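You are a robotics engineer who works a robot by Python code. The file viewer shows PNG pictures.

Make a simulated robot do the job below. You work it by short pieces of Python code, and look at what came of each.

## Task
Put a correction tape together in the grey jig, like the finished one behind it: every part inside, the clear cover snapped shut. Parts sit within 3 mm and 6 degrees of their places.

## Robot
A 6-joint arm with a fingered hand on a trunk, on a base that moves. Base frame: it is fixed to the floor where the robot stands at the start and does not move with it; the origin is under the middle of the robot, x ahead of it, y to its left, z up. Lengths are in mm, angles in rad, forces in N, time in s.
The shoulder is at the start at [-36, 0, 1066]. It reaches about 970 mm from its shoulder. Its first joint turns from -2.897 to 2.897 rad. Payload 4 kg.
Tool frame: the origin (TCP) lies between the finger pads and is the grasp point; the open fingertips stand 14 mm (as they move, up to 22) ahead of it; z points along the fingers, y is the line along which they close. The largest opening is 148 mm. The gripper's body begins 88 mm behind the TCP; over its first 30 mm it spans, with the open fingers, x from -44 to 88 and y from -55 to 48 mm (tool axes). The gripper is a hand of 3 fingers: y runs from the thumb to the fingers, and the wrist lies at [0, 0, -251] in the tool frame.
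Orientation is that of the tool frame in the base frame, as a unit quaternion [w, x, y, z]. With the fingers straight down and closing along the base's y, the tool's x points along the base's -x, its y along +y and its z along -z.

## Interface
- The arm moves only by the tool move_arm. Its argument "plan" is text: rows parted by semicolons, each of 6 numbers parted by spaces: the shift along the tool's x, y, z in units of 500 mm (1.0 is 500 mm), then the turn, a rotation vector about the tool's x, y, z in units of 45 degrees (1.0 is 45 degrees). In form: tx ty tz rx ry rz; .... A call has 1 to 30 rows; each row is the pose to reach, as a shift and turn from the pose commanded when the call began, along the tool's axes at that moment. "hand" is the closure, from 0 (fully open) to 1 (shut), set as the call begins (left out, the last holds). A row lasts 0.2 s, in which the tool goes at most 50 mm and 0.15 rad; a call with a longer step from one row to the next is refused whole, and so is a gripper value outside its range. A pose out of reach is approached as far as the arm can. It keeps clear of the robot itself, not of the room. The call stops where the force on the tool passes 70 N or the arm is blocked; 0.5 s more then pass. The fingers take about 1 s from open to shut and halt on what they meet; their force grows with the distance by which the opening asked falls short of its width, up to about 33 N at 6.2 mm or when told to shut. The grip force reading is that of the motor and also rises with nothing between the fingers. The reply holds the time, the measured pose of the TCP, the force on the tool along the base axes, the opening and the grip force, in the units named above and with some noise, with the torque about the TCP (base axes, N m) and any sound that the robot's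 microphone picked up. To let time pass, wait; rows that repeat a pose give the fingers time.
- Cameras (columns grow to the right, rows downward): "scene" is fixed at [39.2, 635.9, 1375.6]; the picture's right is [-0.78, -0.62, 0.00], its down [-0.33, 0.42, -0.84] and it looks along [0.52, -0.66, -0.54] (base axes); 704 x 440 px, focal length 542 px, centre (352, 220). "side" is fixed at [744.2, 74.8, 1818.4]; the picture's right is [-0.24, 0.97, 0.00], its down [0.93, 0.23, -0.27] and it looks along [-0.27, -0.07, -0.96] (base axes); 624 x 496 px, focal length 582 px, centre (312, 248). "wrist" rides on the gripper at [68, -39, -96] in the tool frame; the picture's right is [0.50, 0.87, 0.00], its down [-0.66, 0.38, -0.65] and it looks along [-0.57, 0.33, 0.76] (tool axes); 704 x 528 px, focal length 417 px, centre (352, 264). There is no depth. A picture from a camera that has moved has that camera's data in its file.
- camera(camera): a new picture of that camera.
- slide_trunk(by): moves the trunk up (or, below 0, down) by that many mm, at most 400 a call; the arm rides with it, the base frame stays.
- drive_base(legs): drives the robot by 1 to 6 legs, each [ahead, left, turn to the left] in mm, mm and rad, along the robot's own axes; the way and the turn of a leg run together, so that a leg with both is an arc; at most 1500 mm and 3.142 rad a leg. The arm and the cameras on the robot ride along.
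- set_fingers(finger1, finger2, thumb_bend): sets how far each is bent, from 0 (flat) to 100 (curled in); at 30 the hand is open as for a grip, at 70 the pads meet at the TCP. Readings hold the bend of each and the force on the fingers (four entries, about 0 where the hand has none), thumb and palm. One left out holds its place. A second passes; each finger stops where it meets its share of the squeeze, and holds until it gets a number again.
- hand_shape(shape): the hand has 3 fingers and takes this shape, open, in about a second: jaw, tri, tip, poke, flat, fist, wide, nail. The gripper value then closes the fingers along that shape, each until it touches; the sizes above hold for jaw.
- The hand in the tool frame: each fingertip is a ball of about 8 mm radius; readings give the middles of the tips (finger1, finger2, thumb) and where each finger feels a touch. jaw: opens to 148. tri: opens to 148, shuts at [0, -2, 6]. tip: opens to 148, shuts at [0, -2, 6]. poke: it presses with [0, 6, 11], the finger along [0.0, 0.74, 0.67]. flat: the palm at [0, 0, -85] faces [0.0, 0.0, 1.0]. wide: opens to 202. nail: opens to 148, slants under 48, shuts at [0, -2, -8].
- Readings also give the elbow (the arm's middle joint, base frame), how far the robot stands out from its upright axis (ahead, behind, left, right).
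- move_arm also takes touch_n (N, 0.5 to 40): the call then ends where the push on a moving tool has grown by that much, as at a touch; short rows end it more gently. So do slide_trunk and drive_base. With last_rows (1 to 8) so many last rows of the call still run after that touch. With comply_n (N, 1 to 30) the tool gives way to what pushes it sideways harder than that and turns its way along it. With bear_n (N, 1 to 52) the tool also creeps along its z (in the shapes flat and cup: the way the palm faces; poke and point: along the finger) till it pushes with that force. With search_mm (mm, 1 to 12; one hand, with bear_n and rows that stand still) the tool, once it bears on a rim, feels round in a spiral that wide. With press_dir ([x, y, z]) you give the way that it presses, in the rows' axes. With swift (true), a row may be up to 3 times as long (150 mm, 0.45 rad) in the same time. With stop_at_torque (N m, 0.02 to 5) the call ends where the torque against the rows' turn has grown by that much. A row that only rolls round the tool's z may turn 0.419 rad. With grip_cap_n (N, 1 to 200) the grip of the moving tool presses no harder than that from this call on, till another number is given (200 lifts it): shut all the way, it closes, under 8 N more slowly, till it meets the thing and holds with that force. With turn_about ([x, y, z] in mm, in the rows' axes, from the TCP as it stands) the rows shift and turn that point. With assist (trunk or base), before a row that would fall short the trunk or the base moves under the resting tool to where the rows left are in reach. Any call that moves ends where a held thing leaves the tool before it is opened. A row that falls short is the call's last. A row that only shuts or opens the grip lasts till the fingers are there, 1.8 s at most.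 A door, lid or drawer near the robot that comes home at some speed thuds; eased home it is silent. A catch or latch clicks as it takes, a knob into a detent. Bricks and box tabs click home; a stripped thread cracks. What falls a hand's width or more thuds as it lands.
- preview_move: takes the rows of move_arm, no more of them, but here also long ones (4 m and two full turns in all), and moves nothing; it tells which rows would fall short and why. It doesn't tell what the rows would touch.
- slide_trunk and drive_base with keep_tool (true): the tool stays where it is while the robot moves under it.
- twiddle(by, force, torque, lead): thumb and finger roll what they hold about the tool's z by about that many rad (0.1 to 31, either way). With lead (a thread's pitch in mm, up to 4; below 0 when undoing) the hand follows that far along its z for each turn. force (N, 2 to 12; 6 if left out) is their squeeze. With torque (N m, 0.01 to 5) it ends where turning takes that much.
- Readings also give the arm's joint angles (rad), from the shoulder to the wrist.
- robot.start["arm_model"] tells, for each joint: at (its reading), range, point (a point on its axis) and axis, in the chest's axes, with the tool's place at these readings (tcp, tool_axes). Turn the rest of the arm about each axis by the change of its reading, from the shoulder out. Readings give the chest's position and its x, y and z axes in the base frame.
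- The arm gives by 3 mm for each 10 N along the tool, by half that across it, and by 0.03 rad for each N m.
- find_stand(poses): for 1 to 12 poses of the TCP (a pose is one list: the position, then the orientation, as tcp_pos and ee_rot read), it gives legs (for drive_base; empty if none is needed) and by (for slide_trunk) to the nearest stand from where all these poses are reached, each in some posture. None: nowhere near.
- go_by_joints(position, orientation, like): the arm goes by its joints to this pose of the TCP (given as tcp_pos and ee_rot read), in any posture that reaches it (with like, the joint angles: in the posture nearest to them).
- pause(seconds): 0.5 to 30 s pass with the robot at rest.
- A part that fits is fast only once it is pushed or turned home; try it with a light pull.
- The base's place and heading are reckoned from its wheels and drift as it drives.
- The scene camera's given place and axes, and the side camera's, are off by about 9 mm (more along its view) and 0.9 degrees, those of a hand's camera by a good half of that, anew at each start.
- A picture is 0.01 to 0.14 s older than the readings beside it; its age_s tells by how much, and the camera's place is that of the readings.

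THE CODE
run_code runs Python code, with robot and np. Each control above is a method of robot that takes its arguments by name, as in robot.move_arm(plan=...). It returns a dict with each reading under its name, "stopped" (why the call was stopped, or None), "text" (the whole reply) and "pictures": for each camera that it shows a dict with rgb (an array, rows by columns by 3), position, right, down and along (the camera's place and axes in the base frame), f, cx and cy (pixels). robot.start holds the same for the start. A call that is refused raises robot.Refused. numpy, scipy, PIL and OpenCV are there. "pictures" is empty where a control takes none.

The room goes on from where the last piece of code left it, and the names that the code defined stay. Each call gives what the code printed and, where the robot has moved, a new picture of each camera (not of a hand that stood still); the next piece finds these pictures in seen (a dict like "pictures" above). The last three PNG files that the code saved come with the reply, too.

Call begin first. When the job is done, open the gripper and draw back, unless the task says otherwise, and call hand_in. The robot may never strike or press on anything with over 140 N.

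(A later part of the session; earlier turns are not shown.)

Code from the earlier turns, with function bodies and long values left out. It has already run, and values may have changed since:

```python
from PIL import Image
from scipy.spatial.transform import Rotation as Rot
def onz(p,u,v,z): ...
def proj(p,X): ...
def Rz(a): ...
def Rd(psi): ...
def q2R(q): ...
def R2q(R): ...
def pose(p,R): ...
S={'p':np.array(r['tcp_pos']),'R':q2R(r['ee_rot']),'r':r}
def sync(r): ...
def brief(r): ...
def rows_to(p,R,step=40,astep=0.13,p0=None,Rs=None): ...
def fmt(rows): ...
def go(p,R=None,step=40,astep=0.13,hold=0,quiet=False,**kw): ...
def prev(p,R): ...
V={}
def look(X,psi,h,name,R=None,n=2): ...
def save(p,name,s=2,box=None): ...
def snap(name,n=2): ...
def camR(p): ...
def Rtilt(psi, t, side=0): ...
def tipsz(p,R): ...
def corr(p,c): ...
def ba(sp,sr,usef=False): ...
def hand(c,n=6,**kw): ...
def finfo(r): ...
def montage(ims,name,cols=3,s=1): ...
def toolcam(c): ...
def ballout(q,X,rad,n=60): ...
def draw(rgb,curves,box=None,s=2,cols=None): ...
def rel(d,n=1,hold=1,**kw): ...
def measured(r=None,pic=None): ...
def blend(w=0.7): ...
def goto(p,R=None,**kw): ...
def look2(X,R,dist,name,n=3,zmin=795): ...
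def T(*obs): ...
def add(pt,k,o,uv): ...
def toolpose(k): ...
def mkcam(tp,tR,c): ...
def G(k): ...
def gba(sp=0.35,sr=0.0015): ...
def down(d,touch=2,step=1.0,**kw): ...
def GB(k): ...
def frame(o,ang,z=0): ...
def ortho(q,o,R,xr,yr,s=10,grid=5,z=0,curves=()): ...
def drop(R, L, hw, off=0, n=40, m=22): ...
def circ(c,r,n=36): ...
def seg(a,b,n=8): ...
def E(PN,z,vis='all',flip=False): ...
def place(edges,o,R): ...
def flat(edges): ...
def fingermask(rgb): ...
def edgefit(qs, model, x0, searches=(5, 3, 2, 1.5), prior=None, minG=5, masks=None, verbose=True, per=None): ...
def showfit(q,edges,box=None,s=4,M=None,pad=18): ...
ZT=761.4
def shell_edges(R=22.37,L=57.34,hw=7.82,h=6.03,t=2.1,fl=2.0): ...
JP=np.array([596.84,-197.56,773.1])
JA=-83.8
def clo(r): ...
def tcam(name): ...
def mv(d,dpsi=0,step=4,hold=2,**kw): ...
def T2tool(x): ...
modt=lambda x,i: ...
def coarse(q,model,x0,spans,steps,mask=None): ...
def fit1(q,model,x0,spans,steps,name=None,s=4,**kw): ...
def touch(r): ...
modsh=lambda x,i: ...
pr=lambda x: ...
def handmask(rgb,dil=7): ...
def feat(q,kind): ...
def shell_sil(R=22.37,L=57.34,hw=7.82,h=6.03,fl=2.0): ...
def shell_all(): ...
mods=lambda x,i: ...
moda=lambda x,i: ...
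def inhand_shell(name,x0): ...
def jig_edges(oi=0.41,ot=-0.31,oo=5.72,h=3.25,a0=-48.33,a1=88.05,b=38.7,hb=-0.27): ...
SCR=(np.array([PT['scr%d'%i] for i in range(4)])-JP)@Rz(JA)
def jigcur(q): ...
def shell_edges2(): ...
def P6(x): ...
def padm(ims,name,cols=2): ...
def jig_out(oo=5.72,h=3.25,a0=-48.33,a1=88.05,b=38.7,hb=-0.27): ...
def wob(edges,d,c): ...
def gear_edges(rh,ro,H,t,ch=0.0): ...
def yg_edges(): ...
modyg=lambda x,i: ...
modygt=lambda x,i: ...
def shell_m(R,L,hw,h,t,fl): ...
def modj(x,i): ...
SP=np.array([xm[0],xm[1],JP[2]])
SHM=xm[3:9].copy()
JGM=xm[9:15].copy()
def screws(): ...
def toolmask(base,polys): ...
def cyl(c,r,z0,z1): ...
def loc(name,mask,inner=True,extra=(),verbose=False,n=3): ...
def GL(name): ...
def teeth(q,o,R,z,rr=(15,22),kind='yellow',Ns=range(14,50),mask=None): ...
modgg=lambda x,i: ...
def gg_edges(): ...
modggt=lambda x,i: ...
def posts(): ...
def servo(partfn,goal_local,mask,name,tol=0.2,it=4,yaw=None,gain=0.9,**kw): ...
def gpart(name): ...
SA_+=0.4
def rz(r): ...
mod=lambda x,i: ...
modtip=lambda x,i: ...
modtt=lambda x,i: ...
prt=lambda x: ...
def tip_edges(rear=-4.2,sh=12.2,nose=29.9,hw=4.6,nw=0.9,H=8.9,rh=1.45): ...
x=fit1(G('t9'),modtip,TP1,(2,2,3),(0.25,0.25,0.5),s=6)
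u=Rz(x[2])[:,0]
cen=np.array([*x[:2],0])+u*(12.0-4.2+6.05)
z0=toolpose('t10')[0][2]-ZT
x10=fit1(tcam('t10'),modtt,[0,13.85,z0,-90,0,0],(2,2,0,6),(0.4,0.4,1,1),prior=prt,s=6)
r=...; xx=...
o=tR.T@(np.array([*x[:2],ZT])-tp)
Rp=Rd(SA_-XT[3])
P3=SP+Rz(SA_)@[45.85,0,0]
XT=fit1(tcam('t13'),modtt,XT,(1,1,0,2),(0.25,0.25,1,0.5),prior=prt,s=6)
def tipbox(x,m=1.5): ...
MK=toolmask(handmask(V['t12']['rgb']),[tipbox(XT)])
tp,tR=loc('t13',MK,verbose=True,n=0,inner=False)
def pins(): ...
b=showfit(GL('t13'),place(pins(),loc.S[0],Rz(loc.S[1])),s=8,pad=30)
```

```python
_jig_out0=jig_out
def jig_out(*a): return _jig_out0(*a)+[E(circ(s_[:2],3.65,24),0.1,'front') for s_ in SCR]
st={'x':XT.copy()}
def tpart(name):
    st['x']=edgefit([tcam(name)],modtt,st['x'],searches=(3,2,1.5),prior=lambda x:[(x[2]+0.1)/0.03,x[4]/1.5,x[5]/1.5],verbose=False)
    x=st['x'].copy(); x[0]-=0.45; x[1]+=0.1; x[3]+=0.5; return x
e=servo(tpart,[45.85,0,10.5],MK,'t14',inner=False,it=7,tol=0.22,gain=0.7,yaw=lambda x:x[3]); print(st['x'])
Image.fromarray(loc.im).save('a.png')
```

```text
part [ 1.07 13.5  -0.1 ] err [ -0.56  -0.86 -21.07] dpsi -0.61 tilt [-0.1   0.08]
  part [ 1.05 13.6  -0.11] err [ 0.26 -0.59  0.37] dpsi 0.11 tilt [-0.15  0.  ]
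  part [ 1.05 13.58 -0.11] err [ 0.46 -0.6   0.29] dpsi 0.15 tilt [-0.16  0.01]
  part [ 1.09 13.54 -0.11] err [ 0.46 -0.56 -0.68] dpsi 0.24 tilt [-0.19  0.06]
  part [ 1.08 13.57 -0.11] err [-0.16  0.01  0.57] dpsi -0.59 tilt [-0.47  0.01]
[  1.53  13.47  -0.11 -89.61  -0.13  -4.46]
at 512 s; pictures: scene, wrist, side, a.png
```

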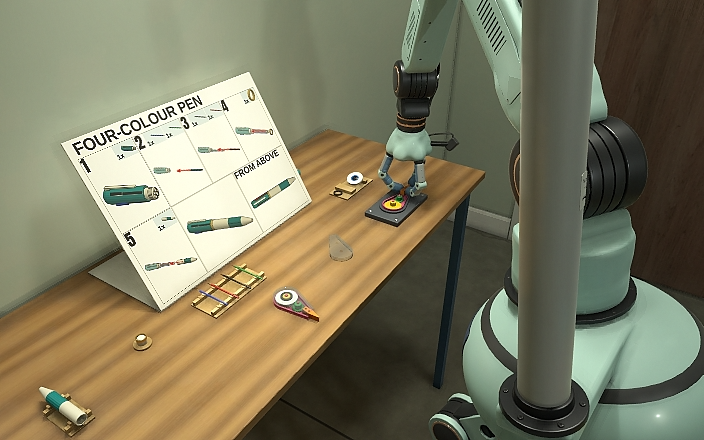

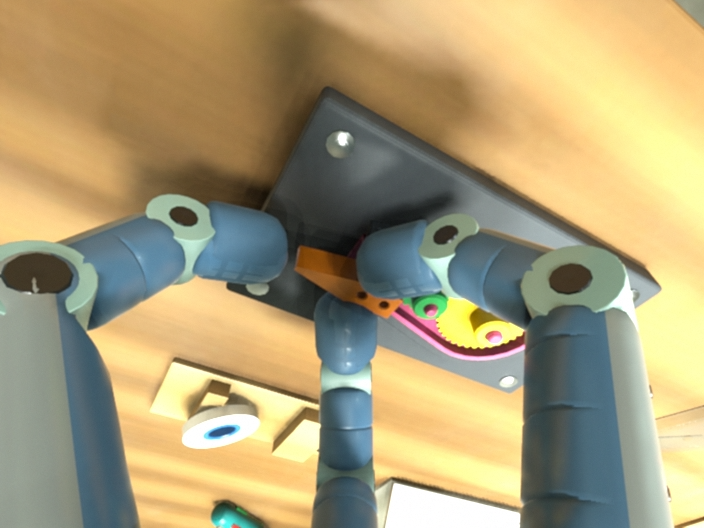

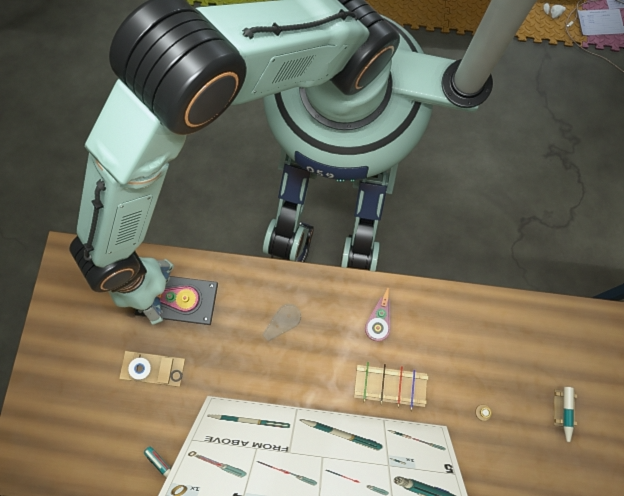

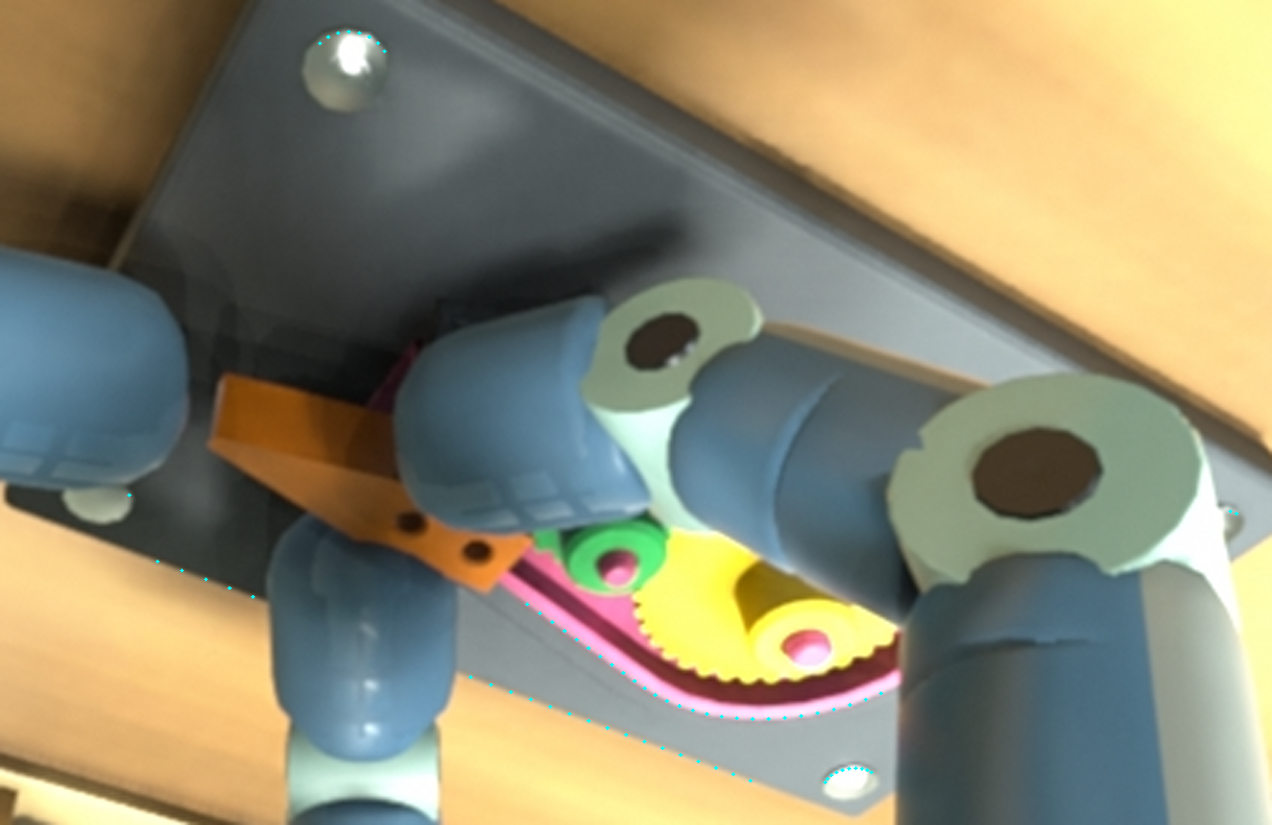

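```python
def tstate(name):
    tp,tR=loc(name,MK,inner=False); x=edgefit([tcam(name)],modtt,st['x'],searches=(4,2,1.5),prior=lambda x:[(x[2]+0.1)/0.03,x[4]/3,x[5]/3],verbose=False)
    xx=x[:3]+[-0.45,0.1,0]; print('in hand',x,'in shell',Rz(SA_).T@(tp+tR@xx-loc.S[0])); S['p']=tp.copy(); S['R']=tR.copy(); return x
r=down(3.2,1.2,0.4); touch(r); x=tstate('t15'); save(V['t15'],'a.png',5,(260,200,520,370))
```

```text
t 513.9 p [604.0, -258.1, 781.4] ypr [ 5.8 -0.1  0.1] F [-1.2, -0.1, -0.7] w 21.1 gf 1.3 ff [1.7, 1.4, 0.0, 0.0, 0.0, 0.1] stop stopped in row 8: the force on the tool changed by as much as was asked; the commanded pose now lies on the row's line, as far along as the tool got ['touch: [[5.3, 7.3, -5.0], [-3.8, 6.2, -5.5], -]', "stopped in row 8: the force on the tool changed by as much as was asked; the commanded pose now lies on the row's line, as far along as the tool got"]
['touch: [[5.3, 7.3, -5.0], [-3.8, 6.2, -5.5], -]']
in hand [  1.42  14.13  -0.11 -89.67   2.    -5.17] in shell [46.59 -0.65  8.22]
at 514 s; pictures: scene, wrist, side, a.png
```

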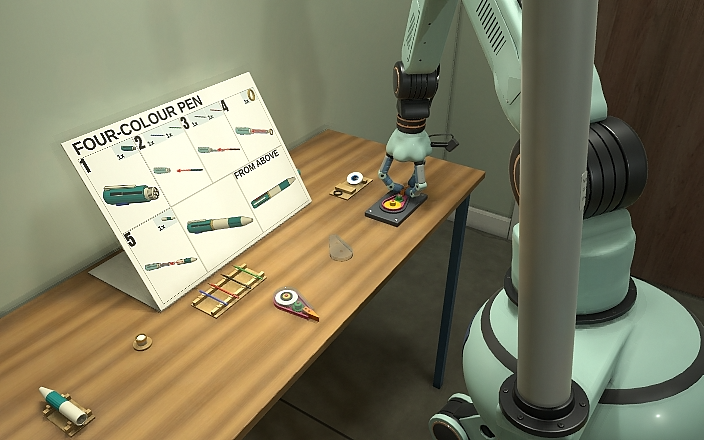

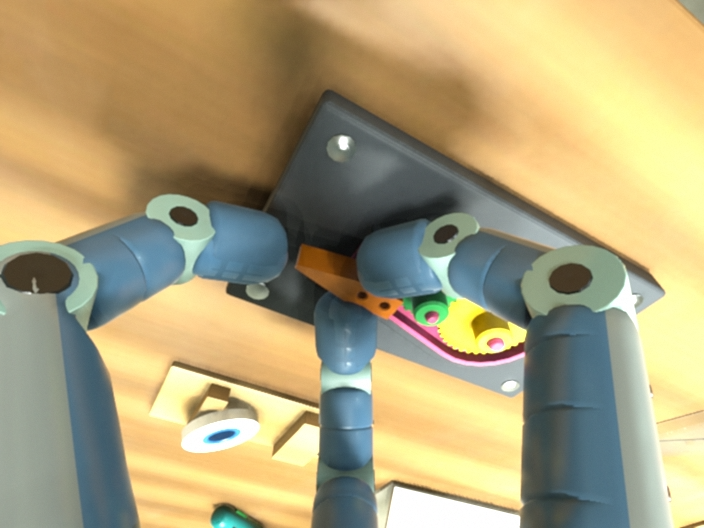

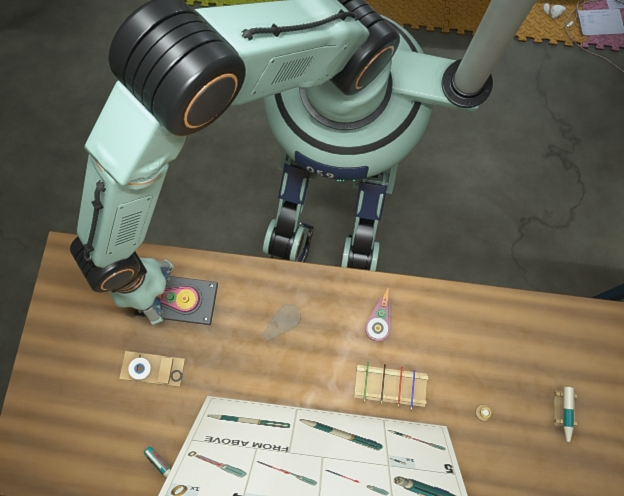

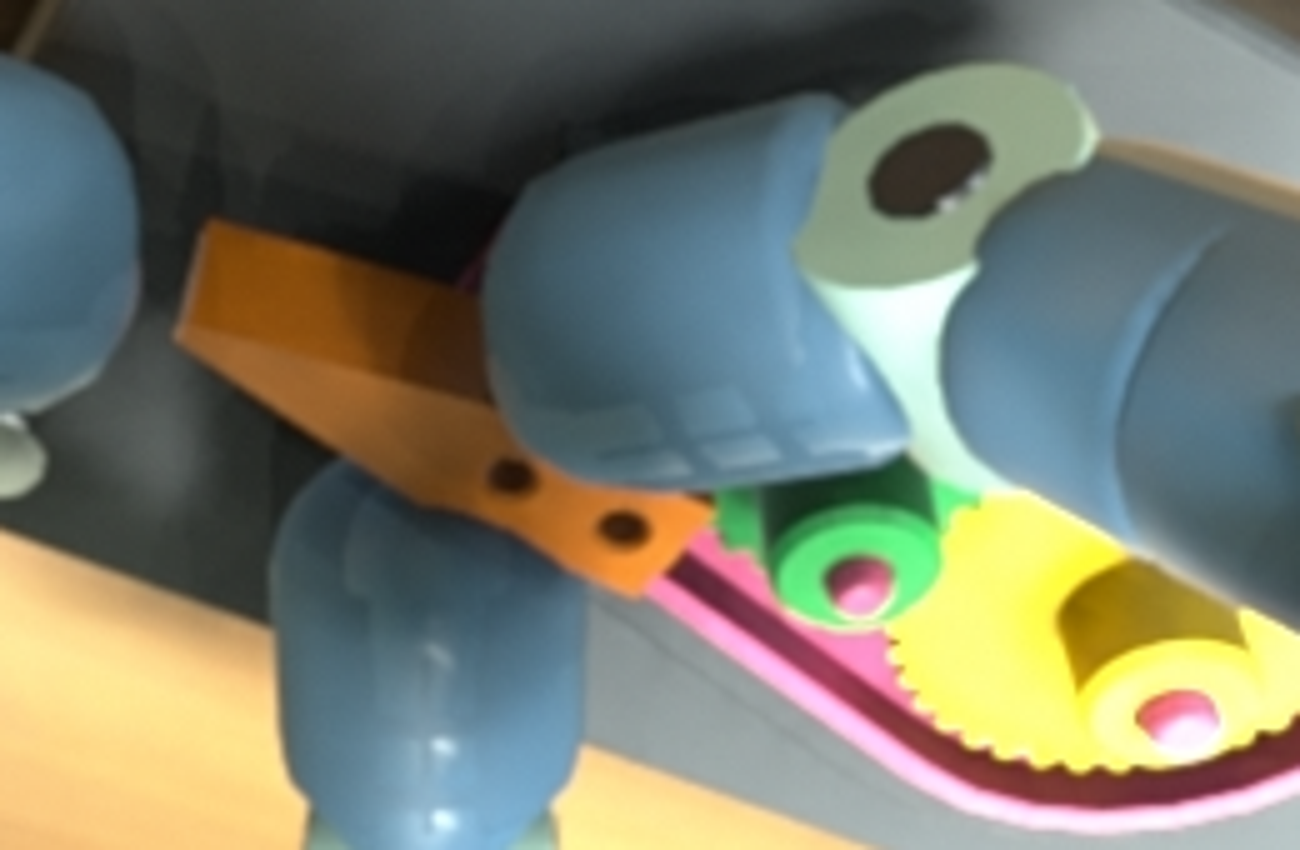

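```python
def tpos(name):
    tp,tR=loc(name,MK,inner=False,n=2); x=edgefit([tcam(name)],modtt,st['x'],searches=(4,2,1.5),prior=lambda x:[(x[2]+0.1)/0.03,x[4]/3,x[5]/3],verbose=False); st['x']=x
    o,R=T2tool(x); mid=o+R@[4,0,0]+[-0.45,0.1,0]; w=Rz(loc.S[1]).T@(tp+tR@mid-loc.S[0]); S['p']=tp.copy(); S['R']=tR.copy()
    Rw=Rz(loc.S[1]).T@tR@R; return w,x,np.degrees(np.arctan2(Rw[1,0],Rw[0,0]))+0.5
for k in range(8):
    w,x,ya=tpos('t16'); e=np.array([49.85,0])-w[:2]; print(k,'pos',w,'yaw %.1f'%ya,'hand',x,S['r']['finger forces'][:2],S['r']['ft_force'])
    if w[2]<7.0: break
    dz=-0.7 if np.linalg.norm(e)<0.35 else (8.4-w[2])*0.5
    d=Rz(SA_)@[0.8*e[0],0.8*e[1],dz]; go(S['p']+d,S['R'],hold=2,quiet=True)
save(V['t16'],'a.png',5,(260,200,520,370))
```

```text
0 pos [50.5  -0.56  8.1 ] yaw 0.1 hand [  1.4   14.06  -0.11 -89.97   1.67  -5.11] [1.7, 1.4] [-1.2, -0.1, -0.7]
1 pos [50.57 -0.53  8.11] yaw 0.0 hand [  1.38  14.08  -0.11 -90.09   1.59  -5.02] [1.7, 1.4] [-1.6, -0.2, 0.8]
2 pos [51.07  1.93  9.02] yaw 0.1 hand [  1.41  14.09  -0.11 -90.01   1.83  -5.25] [1.8, 1.3] [-0.2, -0.2, 0.1]
3 pos [46.41 -0.02  9.39] yaw -0.5 hand [  1.58  13.77  -0.11 -90.65  -0.02  -4.77] [1.3, 1.1] [-1.0, 0.0, -1.5]
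4 pos [50.42 -0.76  7.99] yaw 0.6 hand [  1.57  13.93  -0.11 -89.56   0.72  -4.07] [1.6, 1.1] [0.2, -0.7, 0.7]
5 pos [51.28 -0.95  8.13] yaw 1.0 hand [  1.81  13.82  -0.11 -89.08   0.55  -3.66] [1.7, 1.0] [-1.3, -0.3, 0.2]
6 pos [48.89 -0.29  8.52] yaw 1.0 hand [  1.85  13.66  -0.11 -89.14   0.05  -3.71] [1.6, 1.1] [-0.7, -0.3, 0.6]
7 pos [50.68  1.98  8.37] yaw 0.3 hand [  1.57  14.32  -0.11 -89.8    2.51  -3.56] [2.0, 0.8] [-0.6, -0.6, 0.2]
at 520 s; pictures: scene, wrist, side, a.png
```

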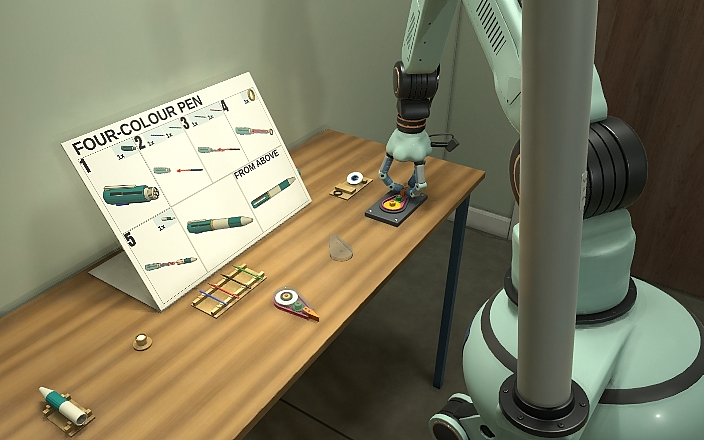

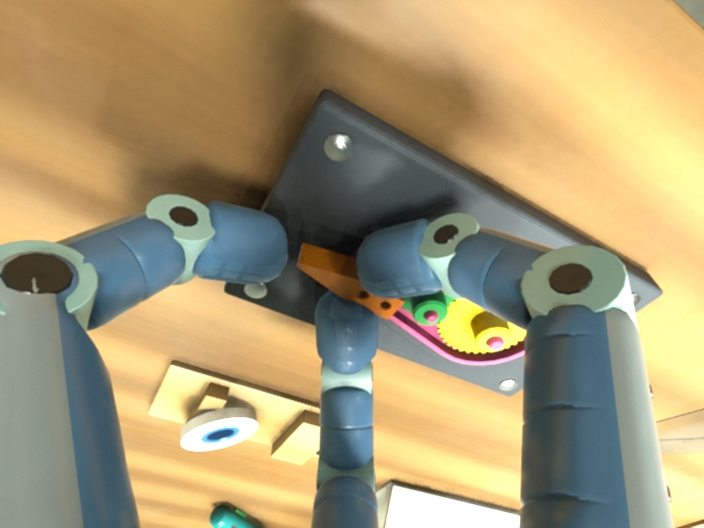

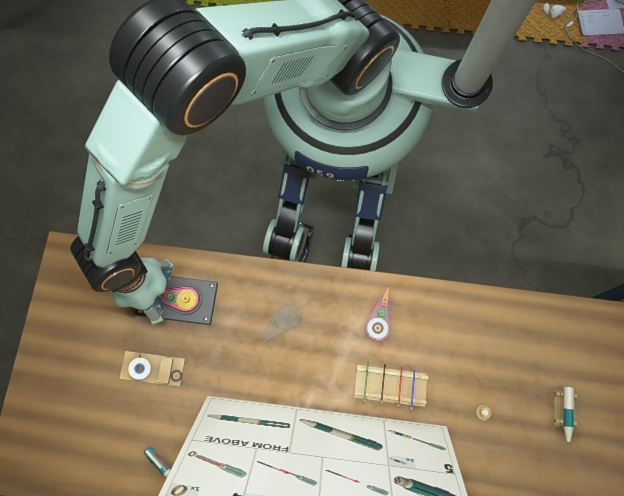

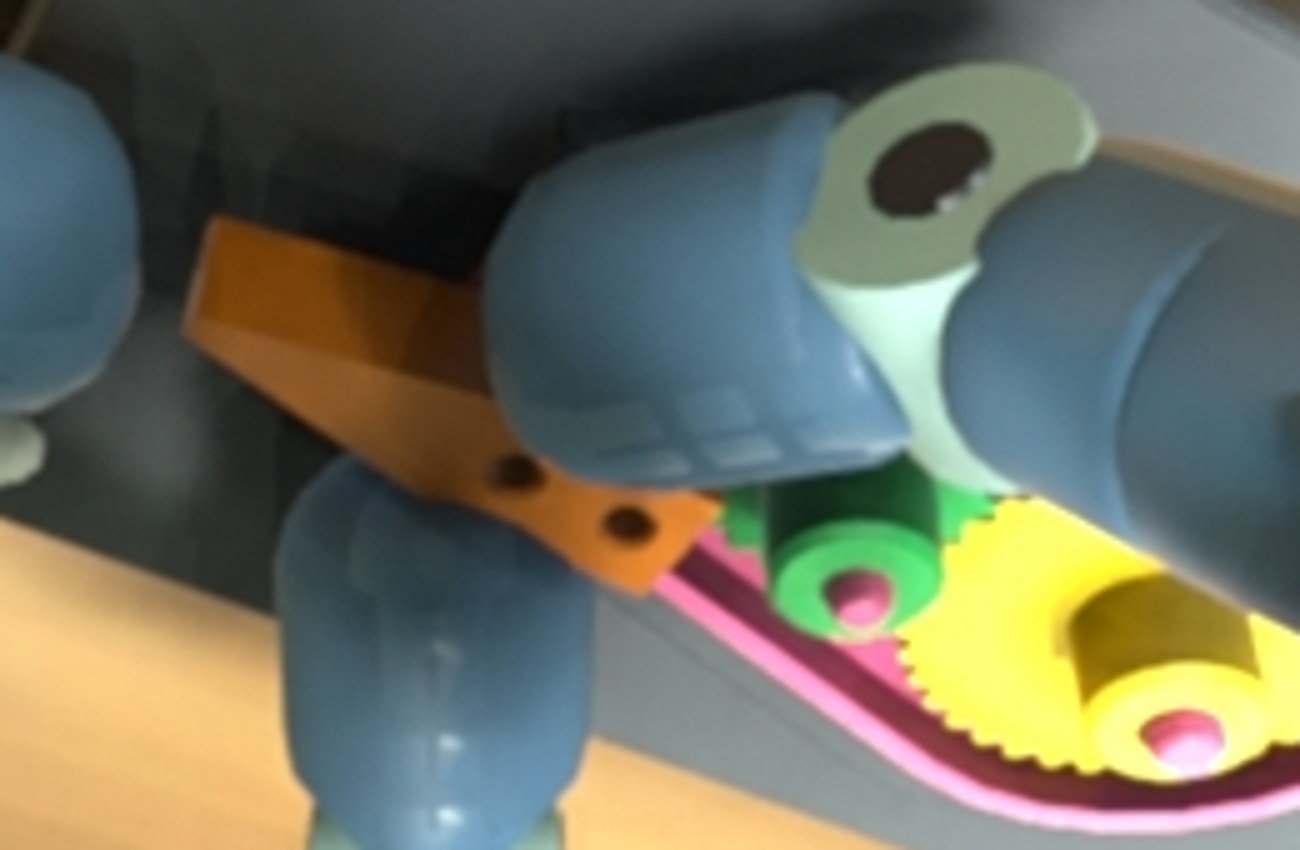

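```python
p=snap('t17',3)
Image.fromarray(p['rgb']).resize((1408,1056),Image.LANCZOS).save('a.png')
Image.fromarray(loc.im).save('b.png'); print(loc.im.shape, loc.x, loc.S)
print(S['p'], measured())
```

```text
(831, 1281, 3) [-0.87 -0.25  0.19  0.07 -0.01  0.06 -1.24  1.55  0.07] (array([ 595.54, -196.84,  773.1 ]), np.float64(-83.76977444139038))
[ 603.51 -256.77  781.55] (array([ 603.1, -256.9,  781.5]), array([[-0.99, -0.1 ,  0.  ],
       [-0.1 ,  0.99,  0.  ],
       [-0.  , -0.  , -1.  ]]))
at 520 s; pictures: a.png, b.png
```

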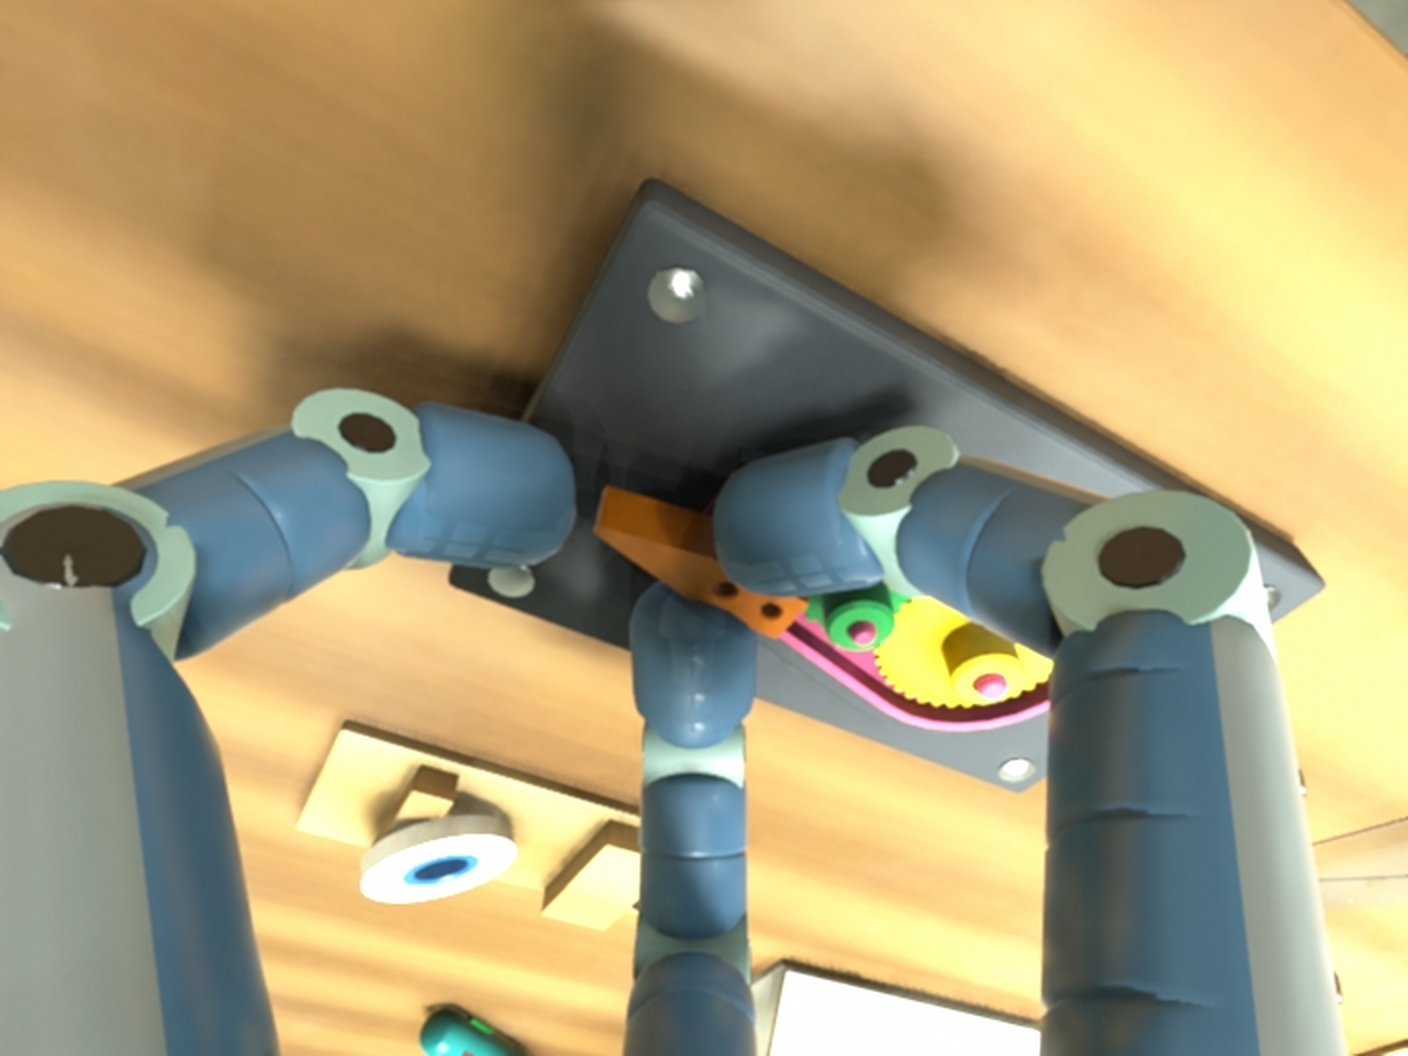

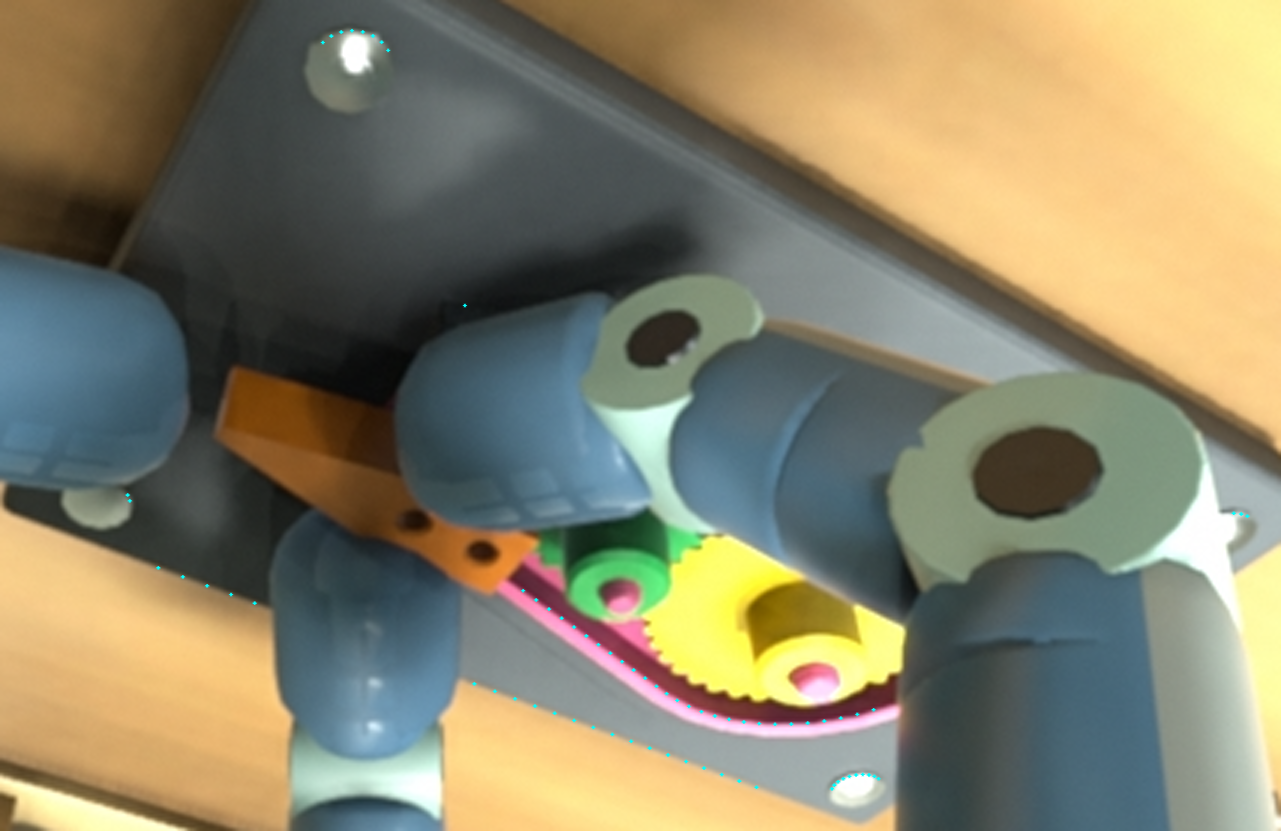

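```python
def asm_edges():
    R,L,hw,h,t,fl=SHM
    ed=[E(drop(R,L,hw),h,'both'),E(drop(R,L,hw,-t),h,'front',True)]
    ed+=place(yg_edges()[1:],np.array([0,0,2.36]),np.eye(3))+place(gg_edges()[2:],np.array([27.9,0,2.36]),np.eye(3))
    return ed
def loc2(name,mask,n=2,extra=(),base=None,verbose=False):
    if n: snap(name,n)
    tp,tR=toolpose(name); q=G(name); base=asm_edges() if base is None else base
    def m(x,i):
        ed=place(jig_out(*JGM),JP,Rz(JA))+place(base+list(extra),SP+[x[6],x[7],0],Rz(SA_+x[8]))
        return wob(ed,x[:6],tp)
    x=coarse(q,m,np.zeros(9),(2.4,2.4),(0.3,0.3),mask=mask)
    x=edgefit([q],m,x,searches=(2,1.5,1.5),prior=lambda x:x/[.5,.5,.3,.06,.06,.12,.3,.3,.3],masks=[mask],verbose=verbose)
    R=Rot.from_rotvec(np.radians(x[3:6])).as_matrix()
    tp2=tp-R.T@x[:3]; tR2=R.T@tR
    loc.im=showfit(q,m(x,0),M=edgefit.M[0],s=3,pad=10); loc.x=x
    loc.S=(SP+[x[6],x[7],0],SA_+x[8]); V[name]['loc']=(tp2,tR2)
    return tp2,tR2
Image.fromarray((V['t17']['rgb']*(1-0.5*MK[...,None])).astype(np.uint8)).save('a.png')
tp,tR=loc2('t17',MK,n=0,verbose=True); print(tp,loc.x,loc.S)
Image.fromarray(loc.im).save('b.png')
x=edgefit([tcam('t17')],modtt,st['x'],searches=(4,2,1.5),prior=lambda x:[(x[2]+0.1)/0.03,x[4]/3,x[5]/3]); 
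Image.fromarray(showfit(tcam('t17'),modtt(x,0),M=edgefit.M[0],s=8)).save('c.png')
o,R=T2tool(x); mid=o+R@[4,0,0]+[-0.45,0.1,0]; print(Rz(loc.S[1]).T@(tp+tR@mid-loc.S[0]))
```

```text
fit [-0.47 -0.03 -0.12 -0.01  0.49 -0.02  0.3   0.98 -0.06] n [159] medres 0.27 px
[ 604.08 -257.01  781.2 ] [-0.47 -0.03 -0.12 -0.01  0.49 -0.02  0.3   0.98 -0.06] (array([ 597.08, -197.41,  773.1 ]), np.float64(-83.89934282162164))
fit [  1.43  14.43  -0.11 -90.14   2.79  -3.57] n [90] medres 0.29 px
[49.46 -0.31  8.  ]
at 520 s; pictures: a.png, b.png, c.png
```

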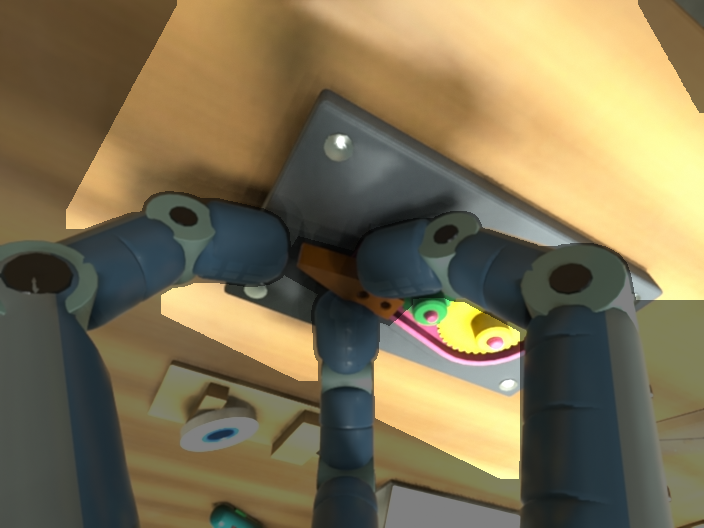

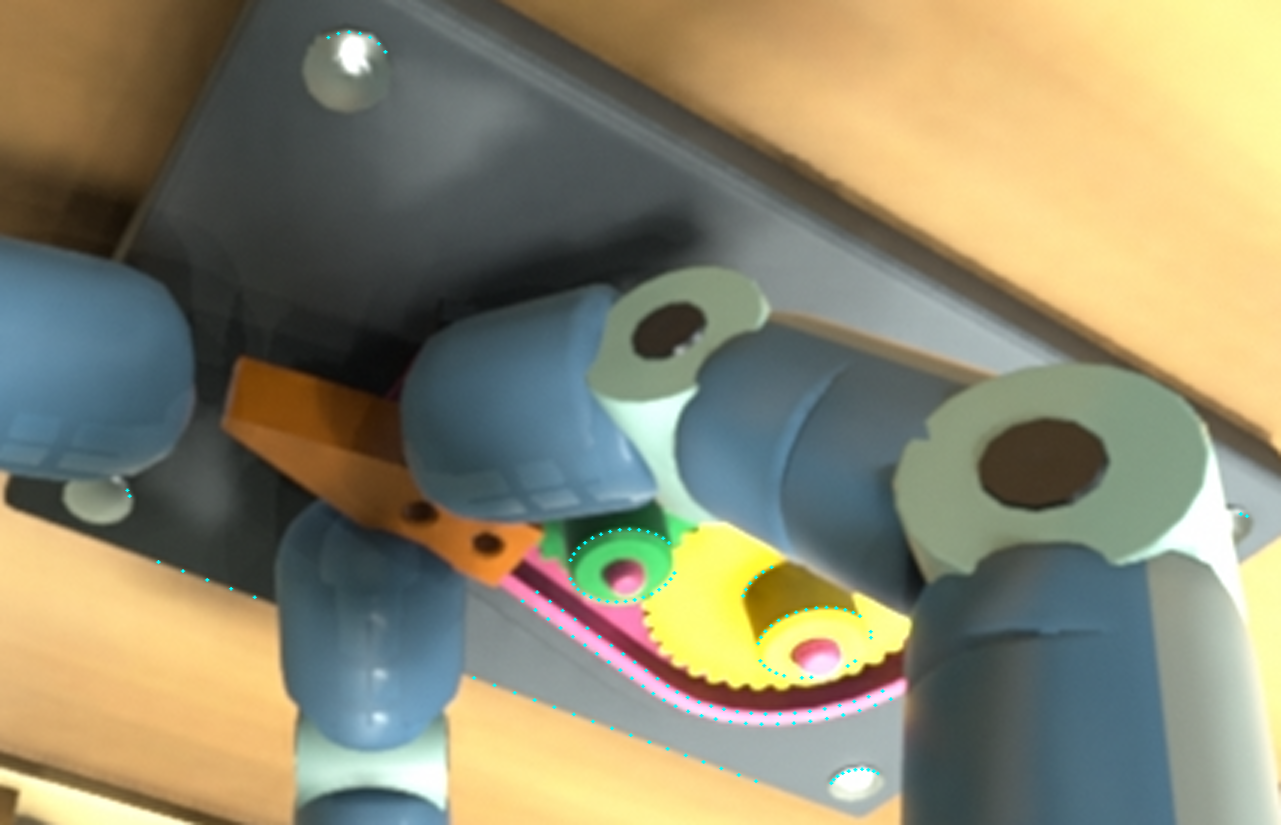

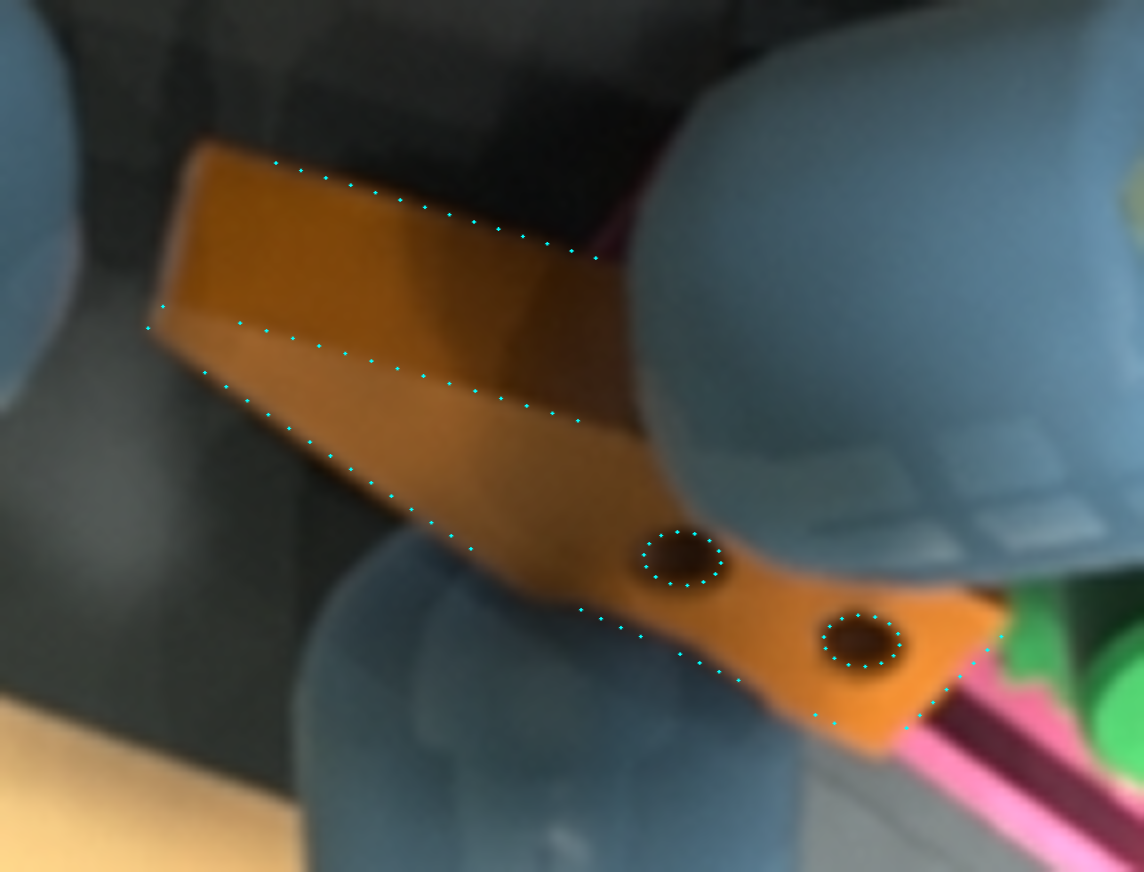

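```python
def tpos2(name,n=2):
    tp,tR=loc2(name,MK,n=n); x=edgefit([tcam(name)],modtt,st['x'],searches=(4,2,1.5),prior=lambda x:[(x[2]+0.1)/0.03,x[4]/3,x[5]/3],verbose=False); st['x']=x
    o,R=T2tool(x); mid=o+R@[4,0,0]+[-0.45,0.1,0]; w=Rz(loc.S[1]).T@(tp+tR@mid-loc.S[0])
    Rw=Rz(loc.S[1]).T@tR@R; print('w',w,'inhand',x,'locx',loc.x,'yaw %.1f'%(np.degrees(np.arctan2(Rw[1,0],Rw[0,0]))+0.5)); return w
r=robot.pause(seconds=0.6); S['r']=r; print(r['text'])
r=mv(Rz(SA_)@[0.2,0.15,-1.0],step=0.5,hold=3); touch(r) if False else None
print(r['text'])
w=tpos2('t18'); Image.fromarray(loc.im).save('b.png')
```

```text
time_s: 520.4
tcp_pos: [602.9, -256.9, 781.3]
ee_rot: [0.001, -0.051, 0.999, 0.001]
ft_force: [-0.9, 0.1, -0.4]
mean force: [0.04, -0.15, 0.01]
torque: [0.0, 0.02, -0.04]
gripper_width: 21.2
gripper_force: 1.6
shape: fingers
bend: [72.0, 72.0, 52.0]
finger forces: [1.4, 1.2, 0.1, 0.1, 0.0, 0.0]
fingertips: [[12.4, 6.7, -6.7], [-9.5, 7.0, -8.6], [-0.4, -27.6, -8.8]]
touch: [[4.7, 8.5, -1.4], [-3.6, 6.9, -3.0], -]
joint angles: [0.576, 0.586, 0.0, 1.92, 0.202, 0.496, -2.419]
elbow: [452.8, -130.1, 1320.0]
trunk travel left (down, up): [-218.0, 99.0]
robot x, y, heading: [238.1, -1.3, -0.002]
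stands out: [423.0, 304.0, 354.0, 335.0]
chest position: [174.7, -0.4, 1070.1]
chest axes: [[0.9851, 0.0002, -0.1717], [-0.0002, 1.0, 0.0], [0.1717, 0.0, 0.9851]]
t 521.7 p [605.1, -257.9, 779.6] ypr [ 5.8 -0.1  0.1] F [0.8, -0.2, 0.3] w 21.2 gf 1.0 ff [1.3, 1.2, 0.1, 0.0, 0.0, 0.1] stop None ['touch: [[4.4, 8.2, -1.7], [-3.3, 7.4, -3.6], -]']
time_s: 521.7
tcp_pos: [605.1, -257.9, 779.6]
ee_rot: [0.001, -0.051, 0.999, 0.001]
ft_force: [0.8, -0.2, 0.3]
mean force: [0.24, 0.01, 0.14]
torque: [-0.01, 0.02, -0.02]
gripper_width: 21.2
gripper_force: 1.0
shape: fingers
bend: [72.0, 72.0, 52.0]
finger forces: [1.3, 1.2, 0.1, 0.0, 0.0, 0.1]
fingertips: [[12.4, 6.7, -6.7], [-9.5, 7.0, -8.6], [-0.4, -27.6, -8.8]]
touch: [[4.4, 8.2, -1.7], [-3.3, 7.4, -3.6], -]
joint angles: [0.574, 0.59, 0.0, 1.92, 0.204, 0.494, -2.419]
elbow: [453.3, -129.7, 1316.5]
joints allow a turn about the tool's z of: [5.411, -0.524]
trunk travel left (down, up): [-218.0, 99.0]
robot x, y, heading: [238.1, -1.3, -0.002]
stands out: [423.0, 304.0, 354.0, 335.0]
chest position: [174.7, -0.4, 1070.1]
chest axes: [[0.9851, 0.0002, -0.1717], [-0.0002, 1.0, 0.0], [0.1717, 0.0, 0.9851]]
w [49.31 -0.35  6.82] inhand [  1.49  14.46  -0.11 -89.61   3.35  -3.89] locx [ 0.63 -1.5   0.08  0.03  0.57 -0.    0.16  1.03 -0.02] yaw 0.6
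at 522 s; pictures: scene, wrist, side, b.png
```

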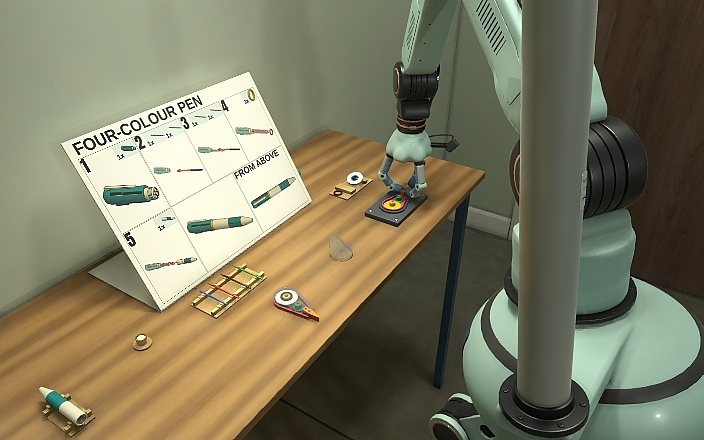

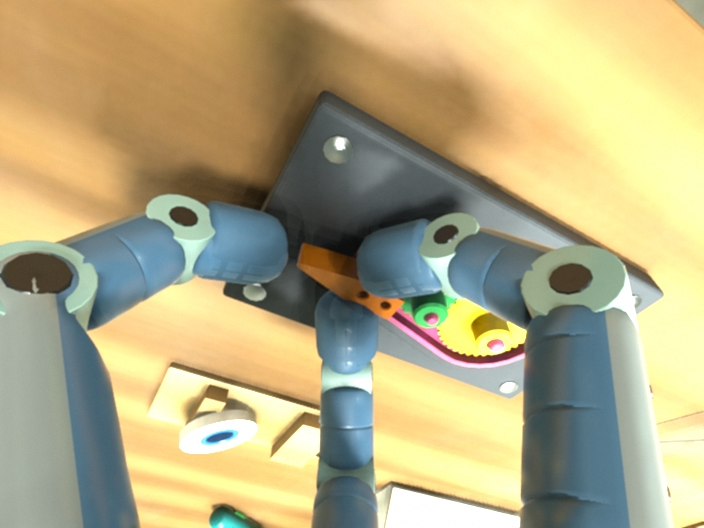

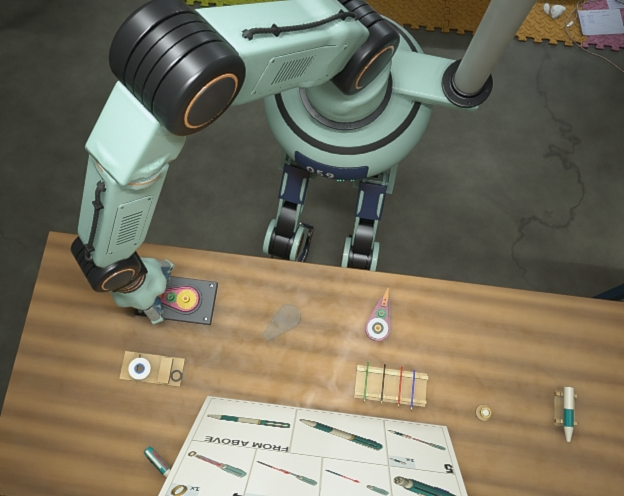

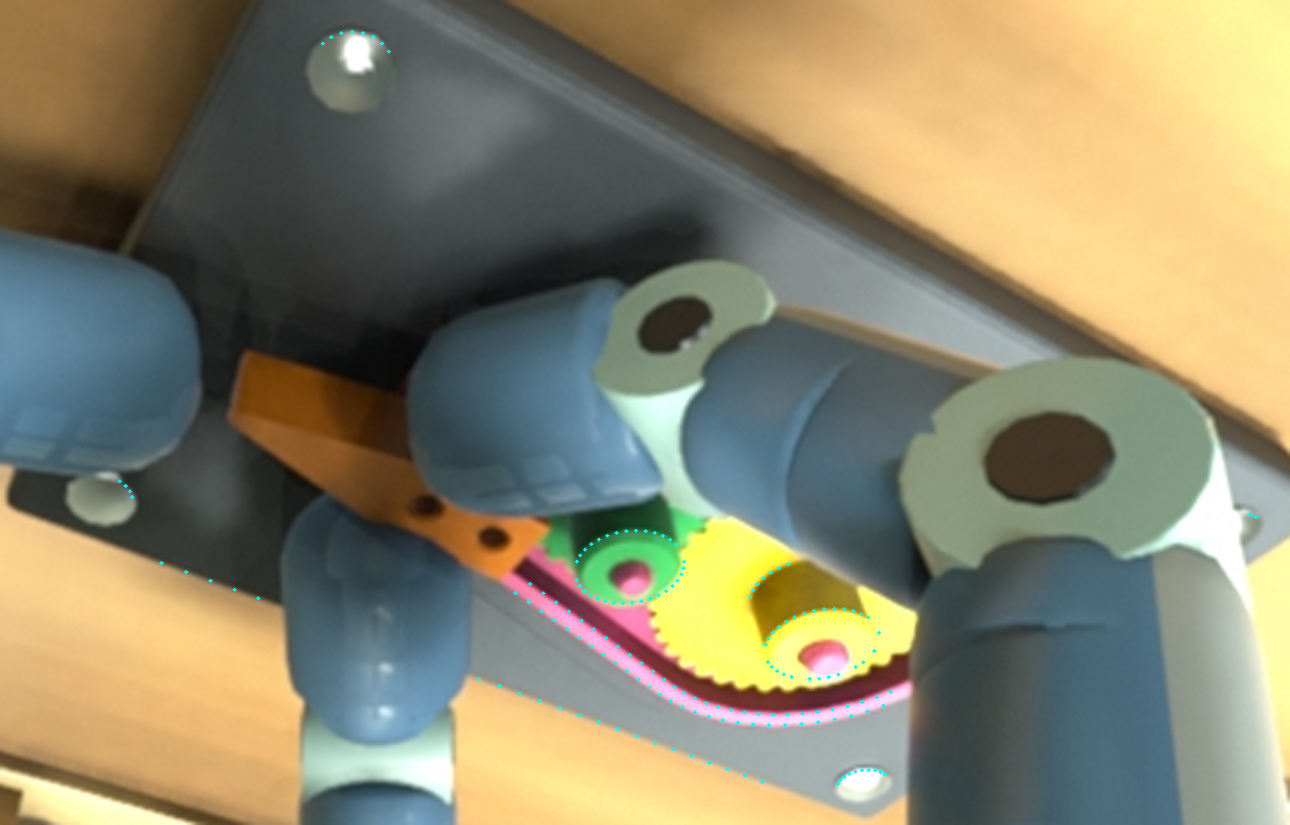

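```python
r=mv([0,0,-1.5],step=0.5,hold=4); print(r.get('mean force'), [l for l in r['text'].split('\n') if 'mean' in l or 'sound' in l or 'heard' in l])
w=tpos2('t19'); Image.fromarray(loc.im).save('b.png')
```

```text
!! ended off target by 1.6
t 523.3 p [602.1, -256.9, 779.0] ypr [ 5.8 -0.1  0.1] F [-0.3, -0.1, 0.6] w 20.6 gf 1.4 ff [2.0, 0.9, 0.1, 0.0, 0.1, 0.0] stop stopped in row 6: the held thing left the tool; the commanded pose is now the measured one ['touch: [[6.3, 6.2, -1.8], [-4.2, 6.9, -4.3], -]', 'stopped in row 6: the held thing left the tool; the commanded pose is now the measured one']
[-0.08, -0.29, 2.33] ['mean force: [-0.08, -0.29, 2.33]']
w [49.11  0.2   6.01] inhand [  1.43  14.15  -0.11 -88.65   2.54  -3.3 ] locx [-1.82 -0.3  -0.1   0.01  0.58 -0.06  0.24  1.06 -0.02] yaw 1.6
at 524 s; pictures: scene, wrist, side, b.png
```

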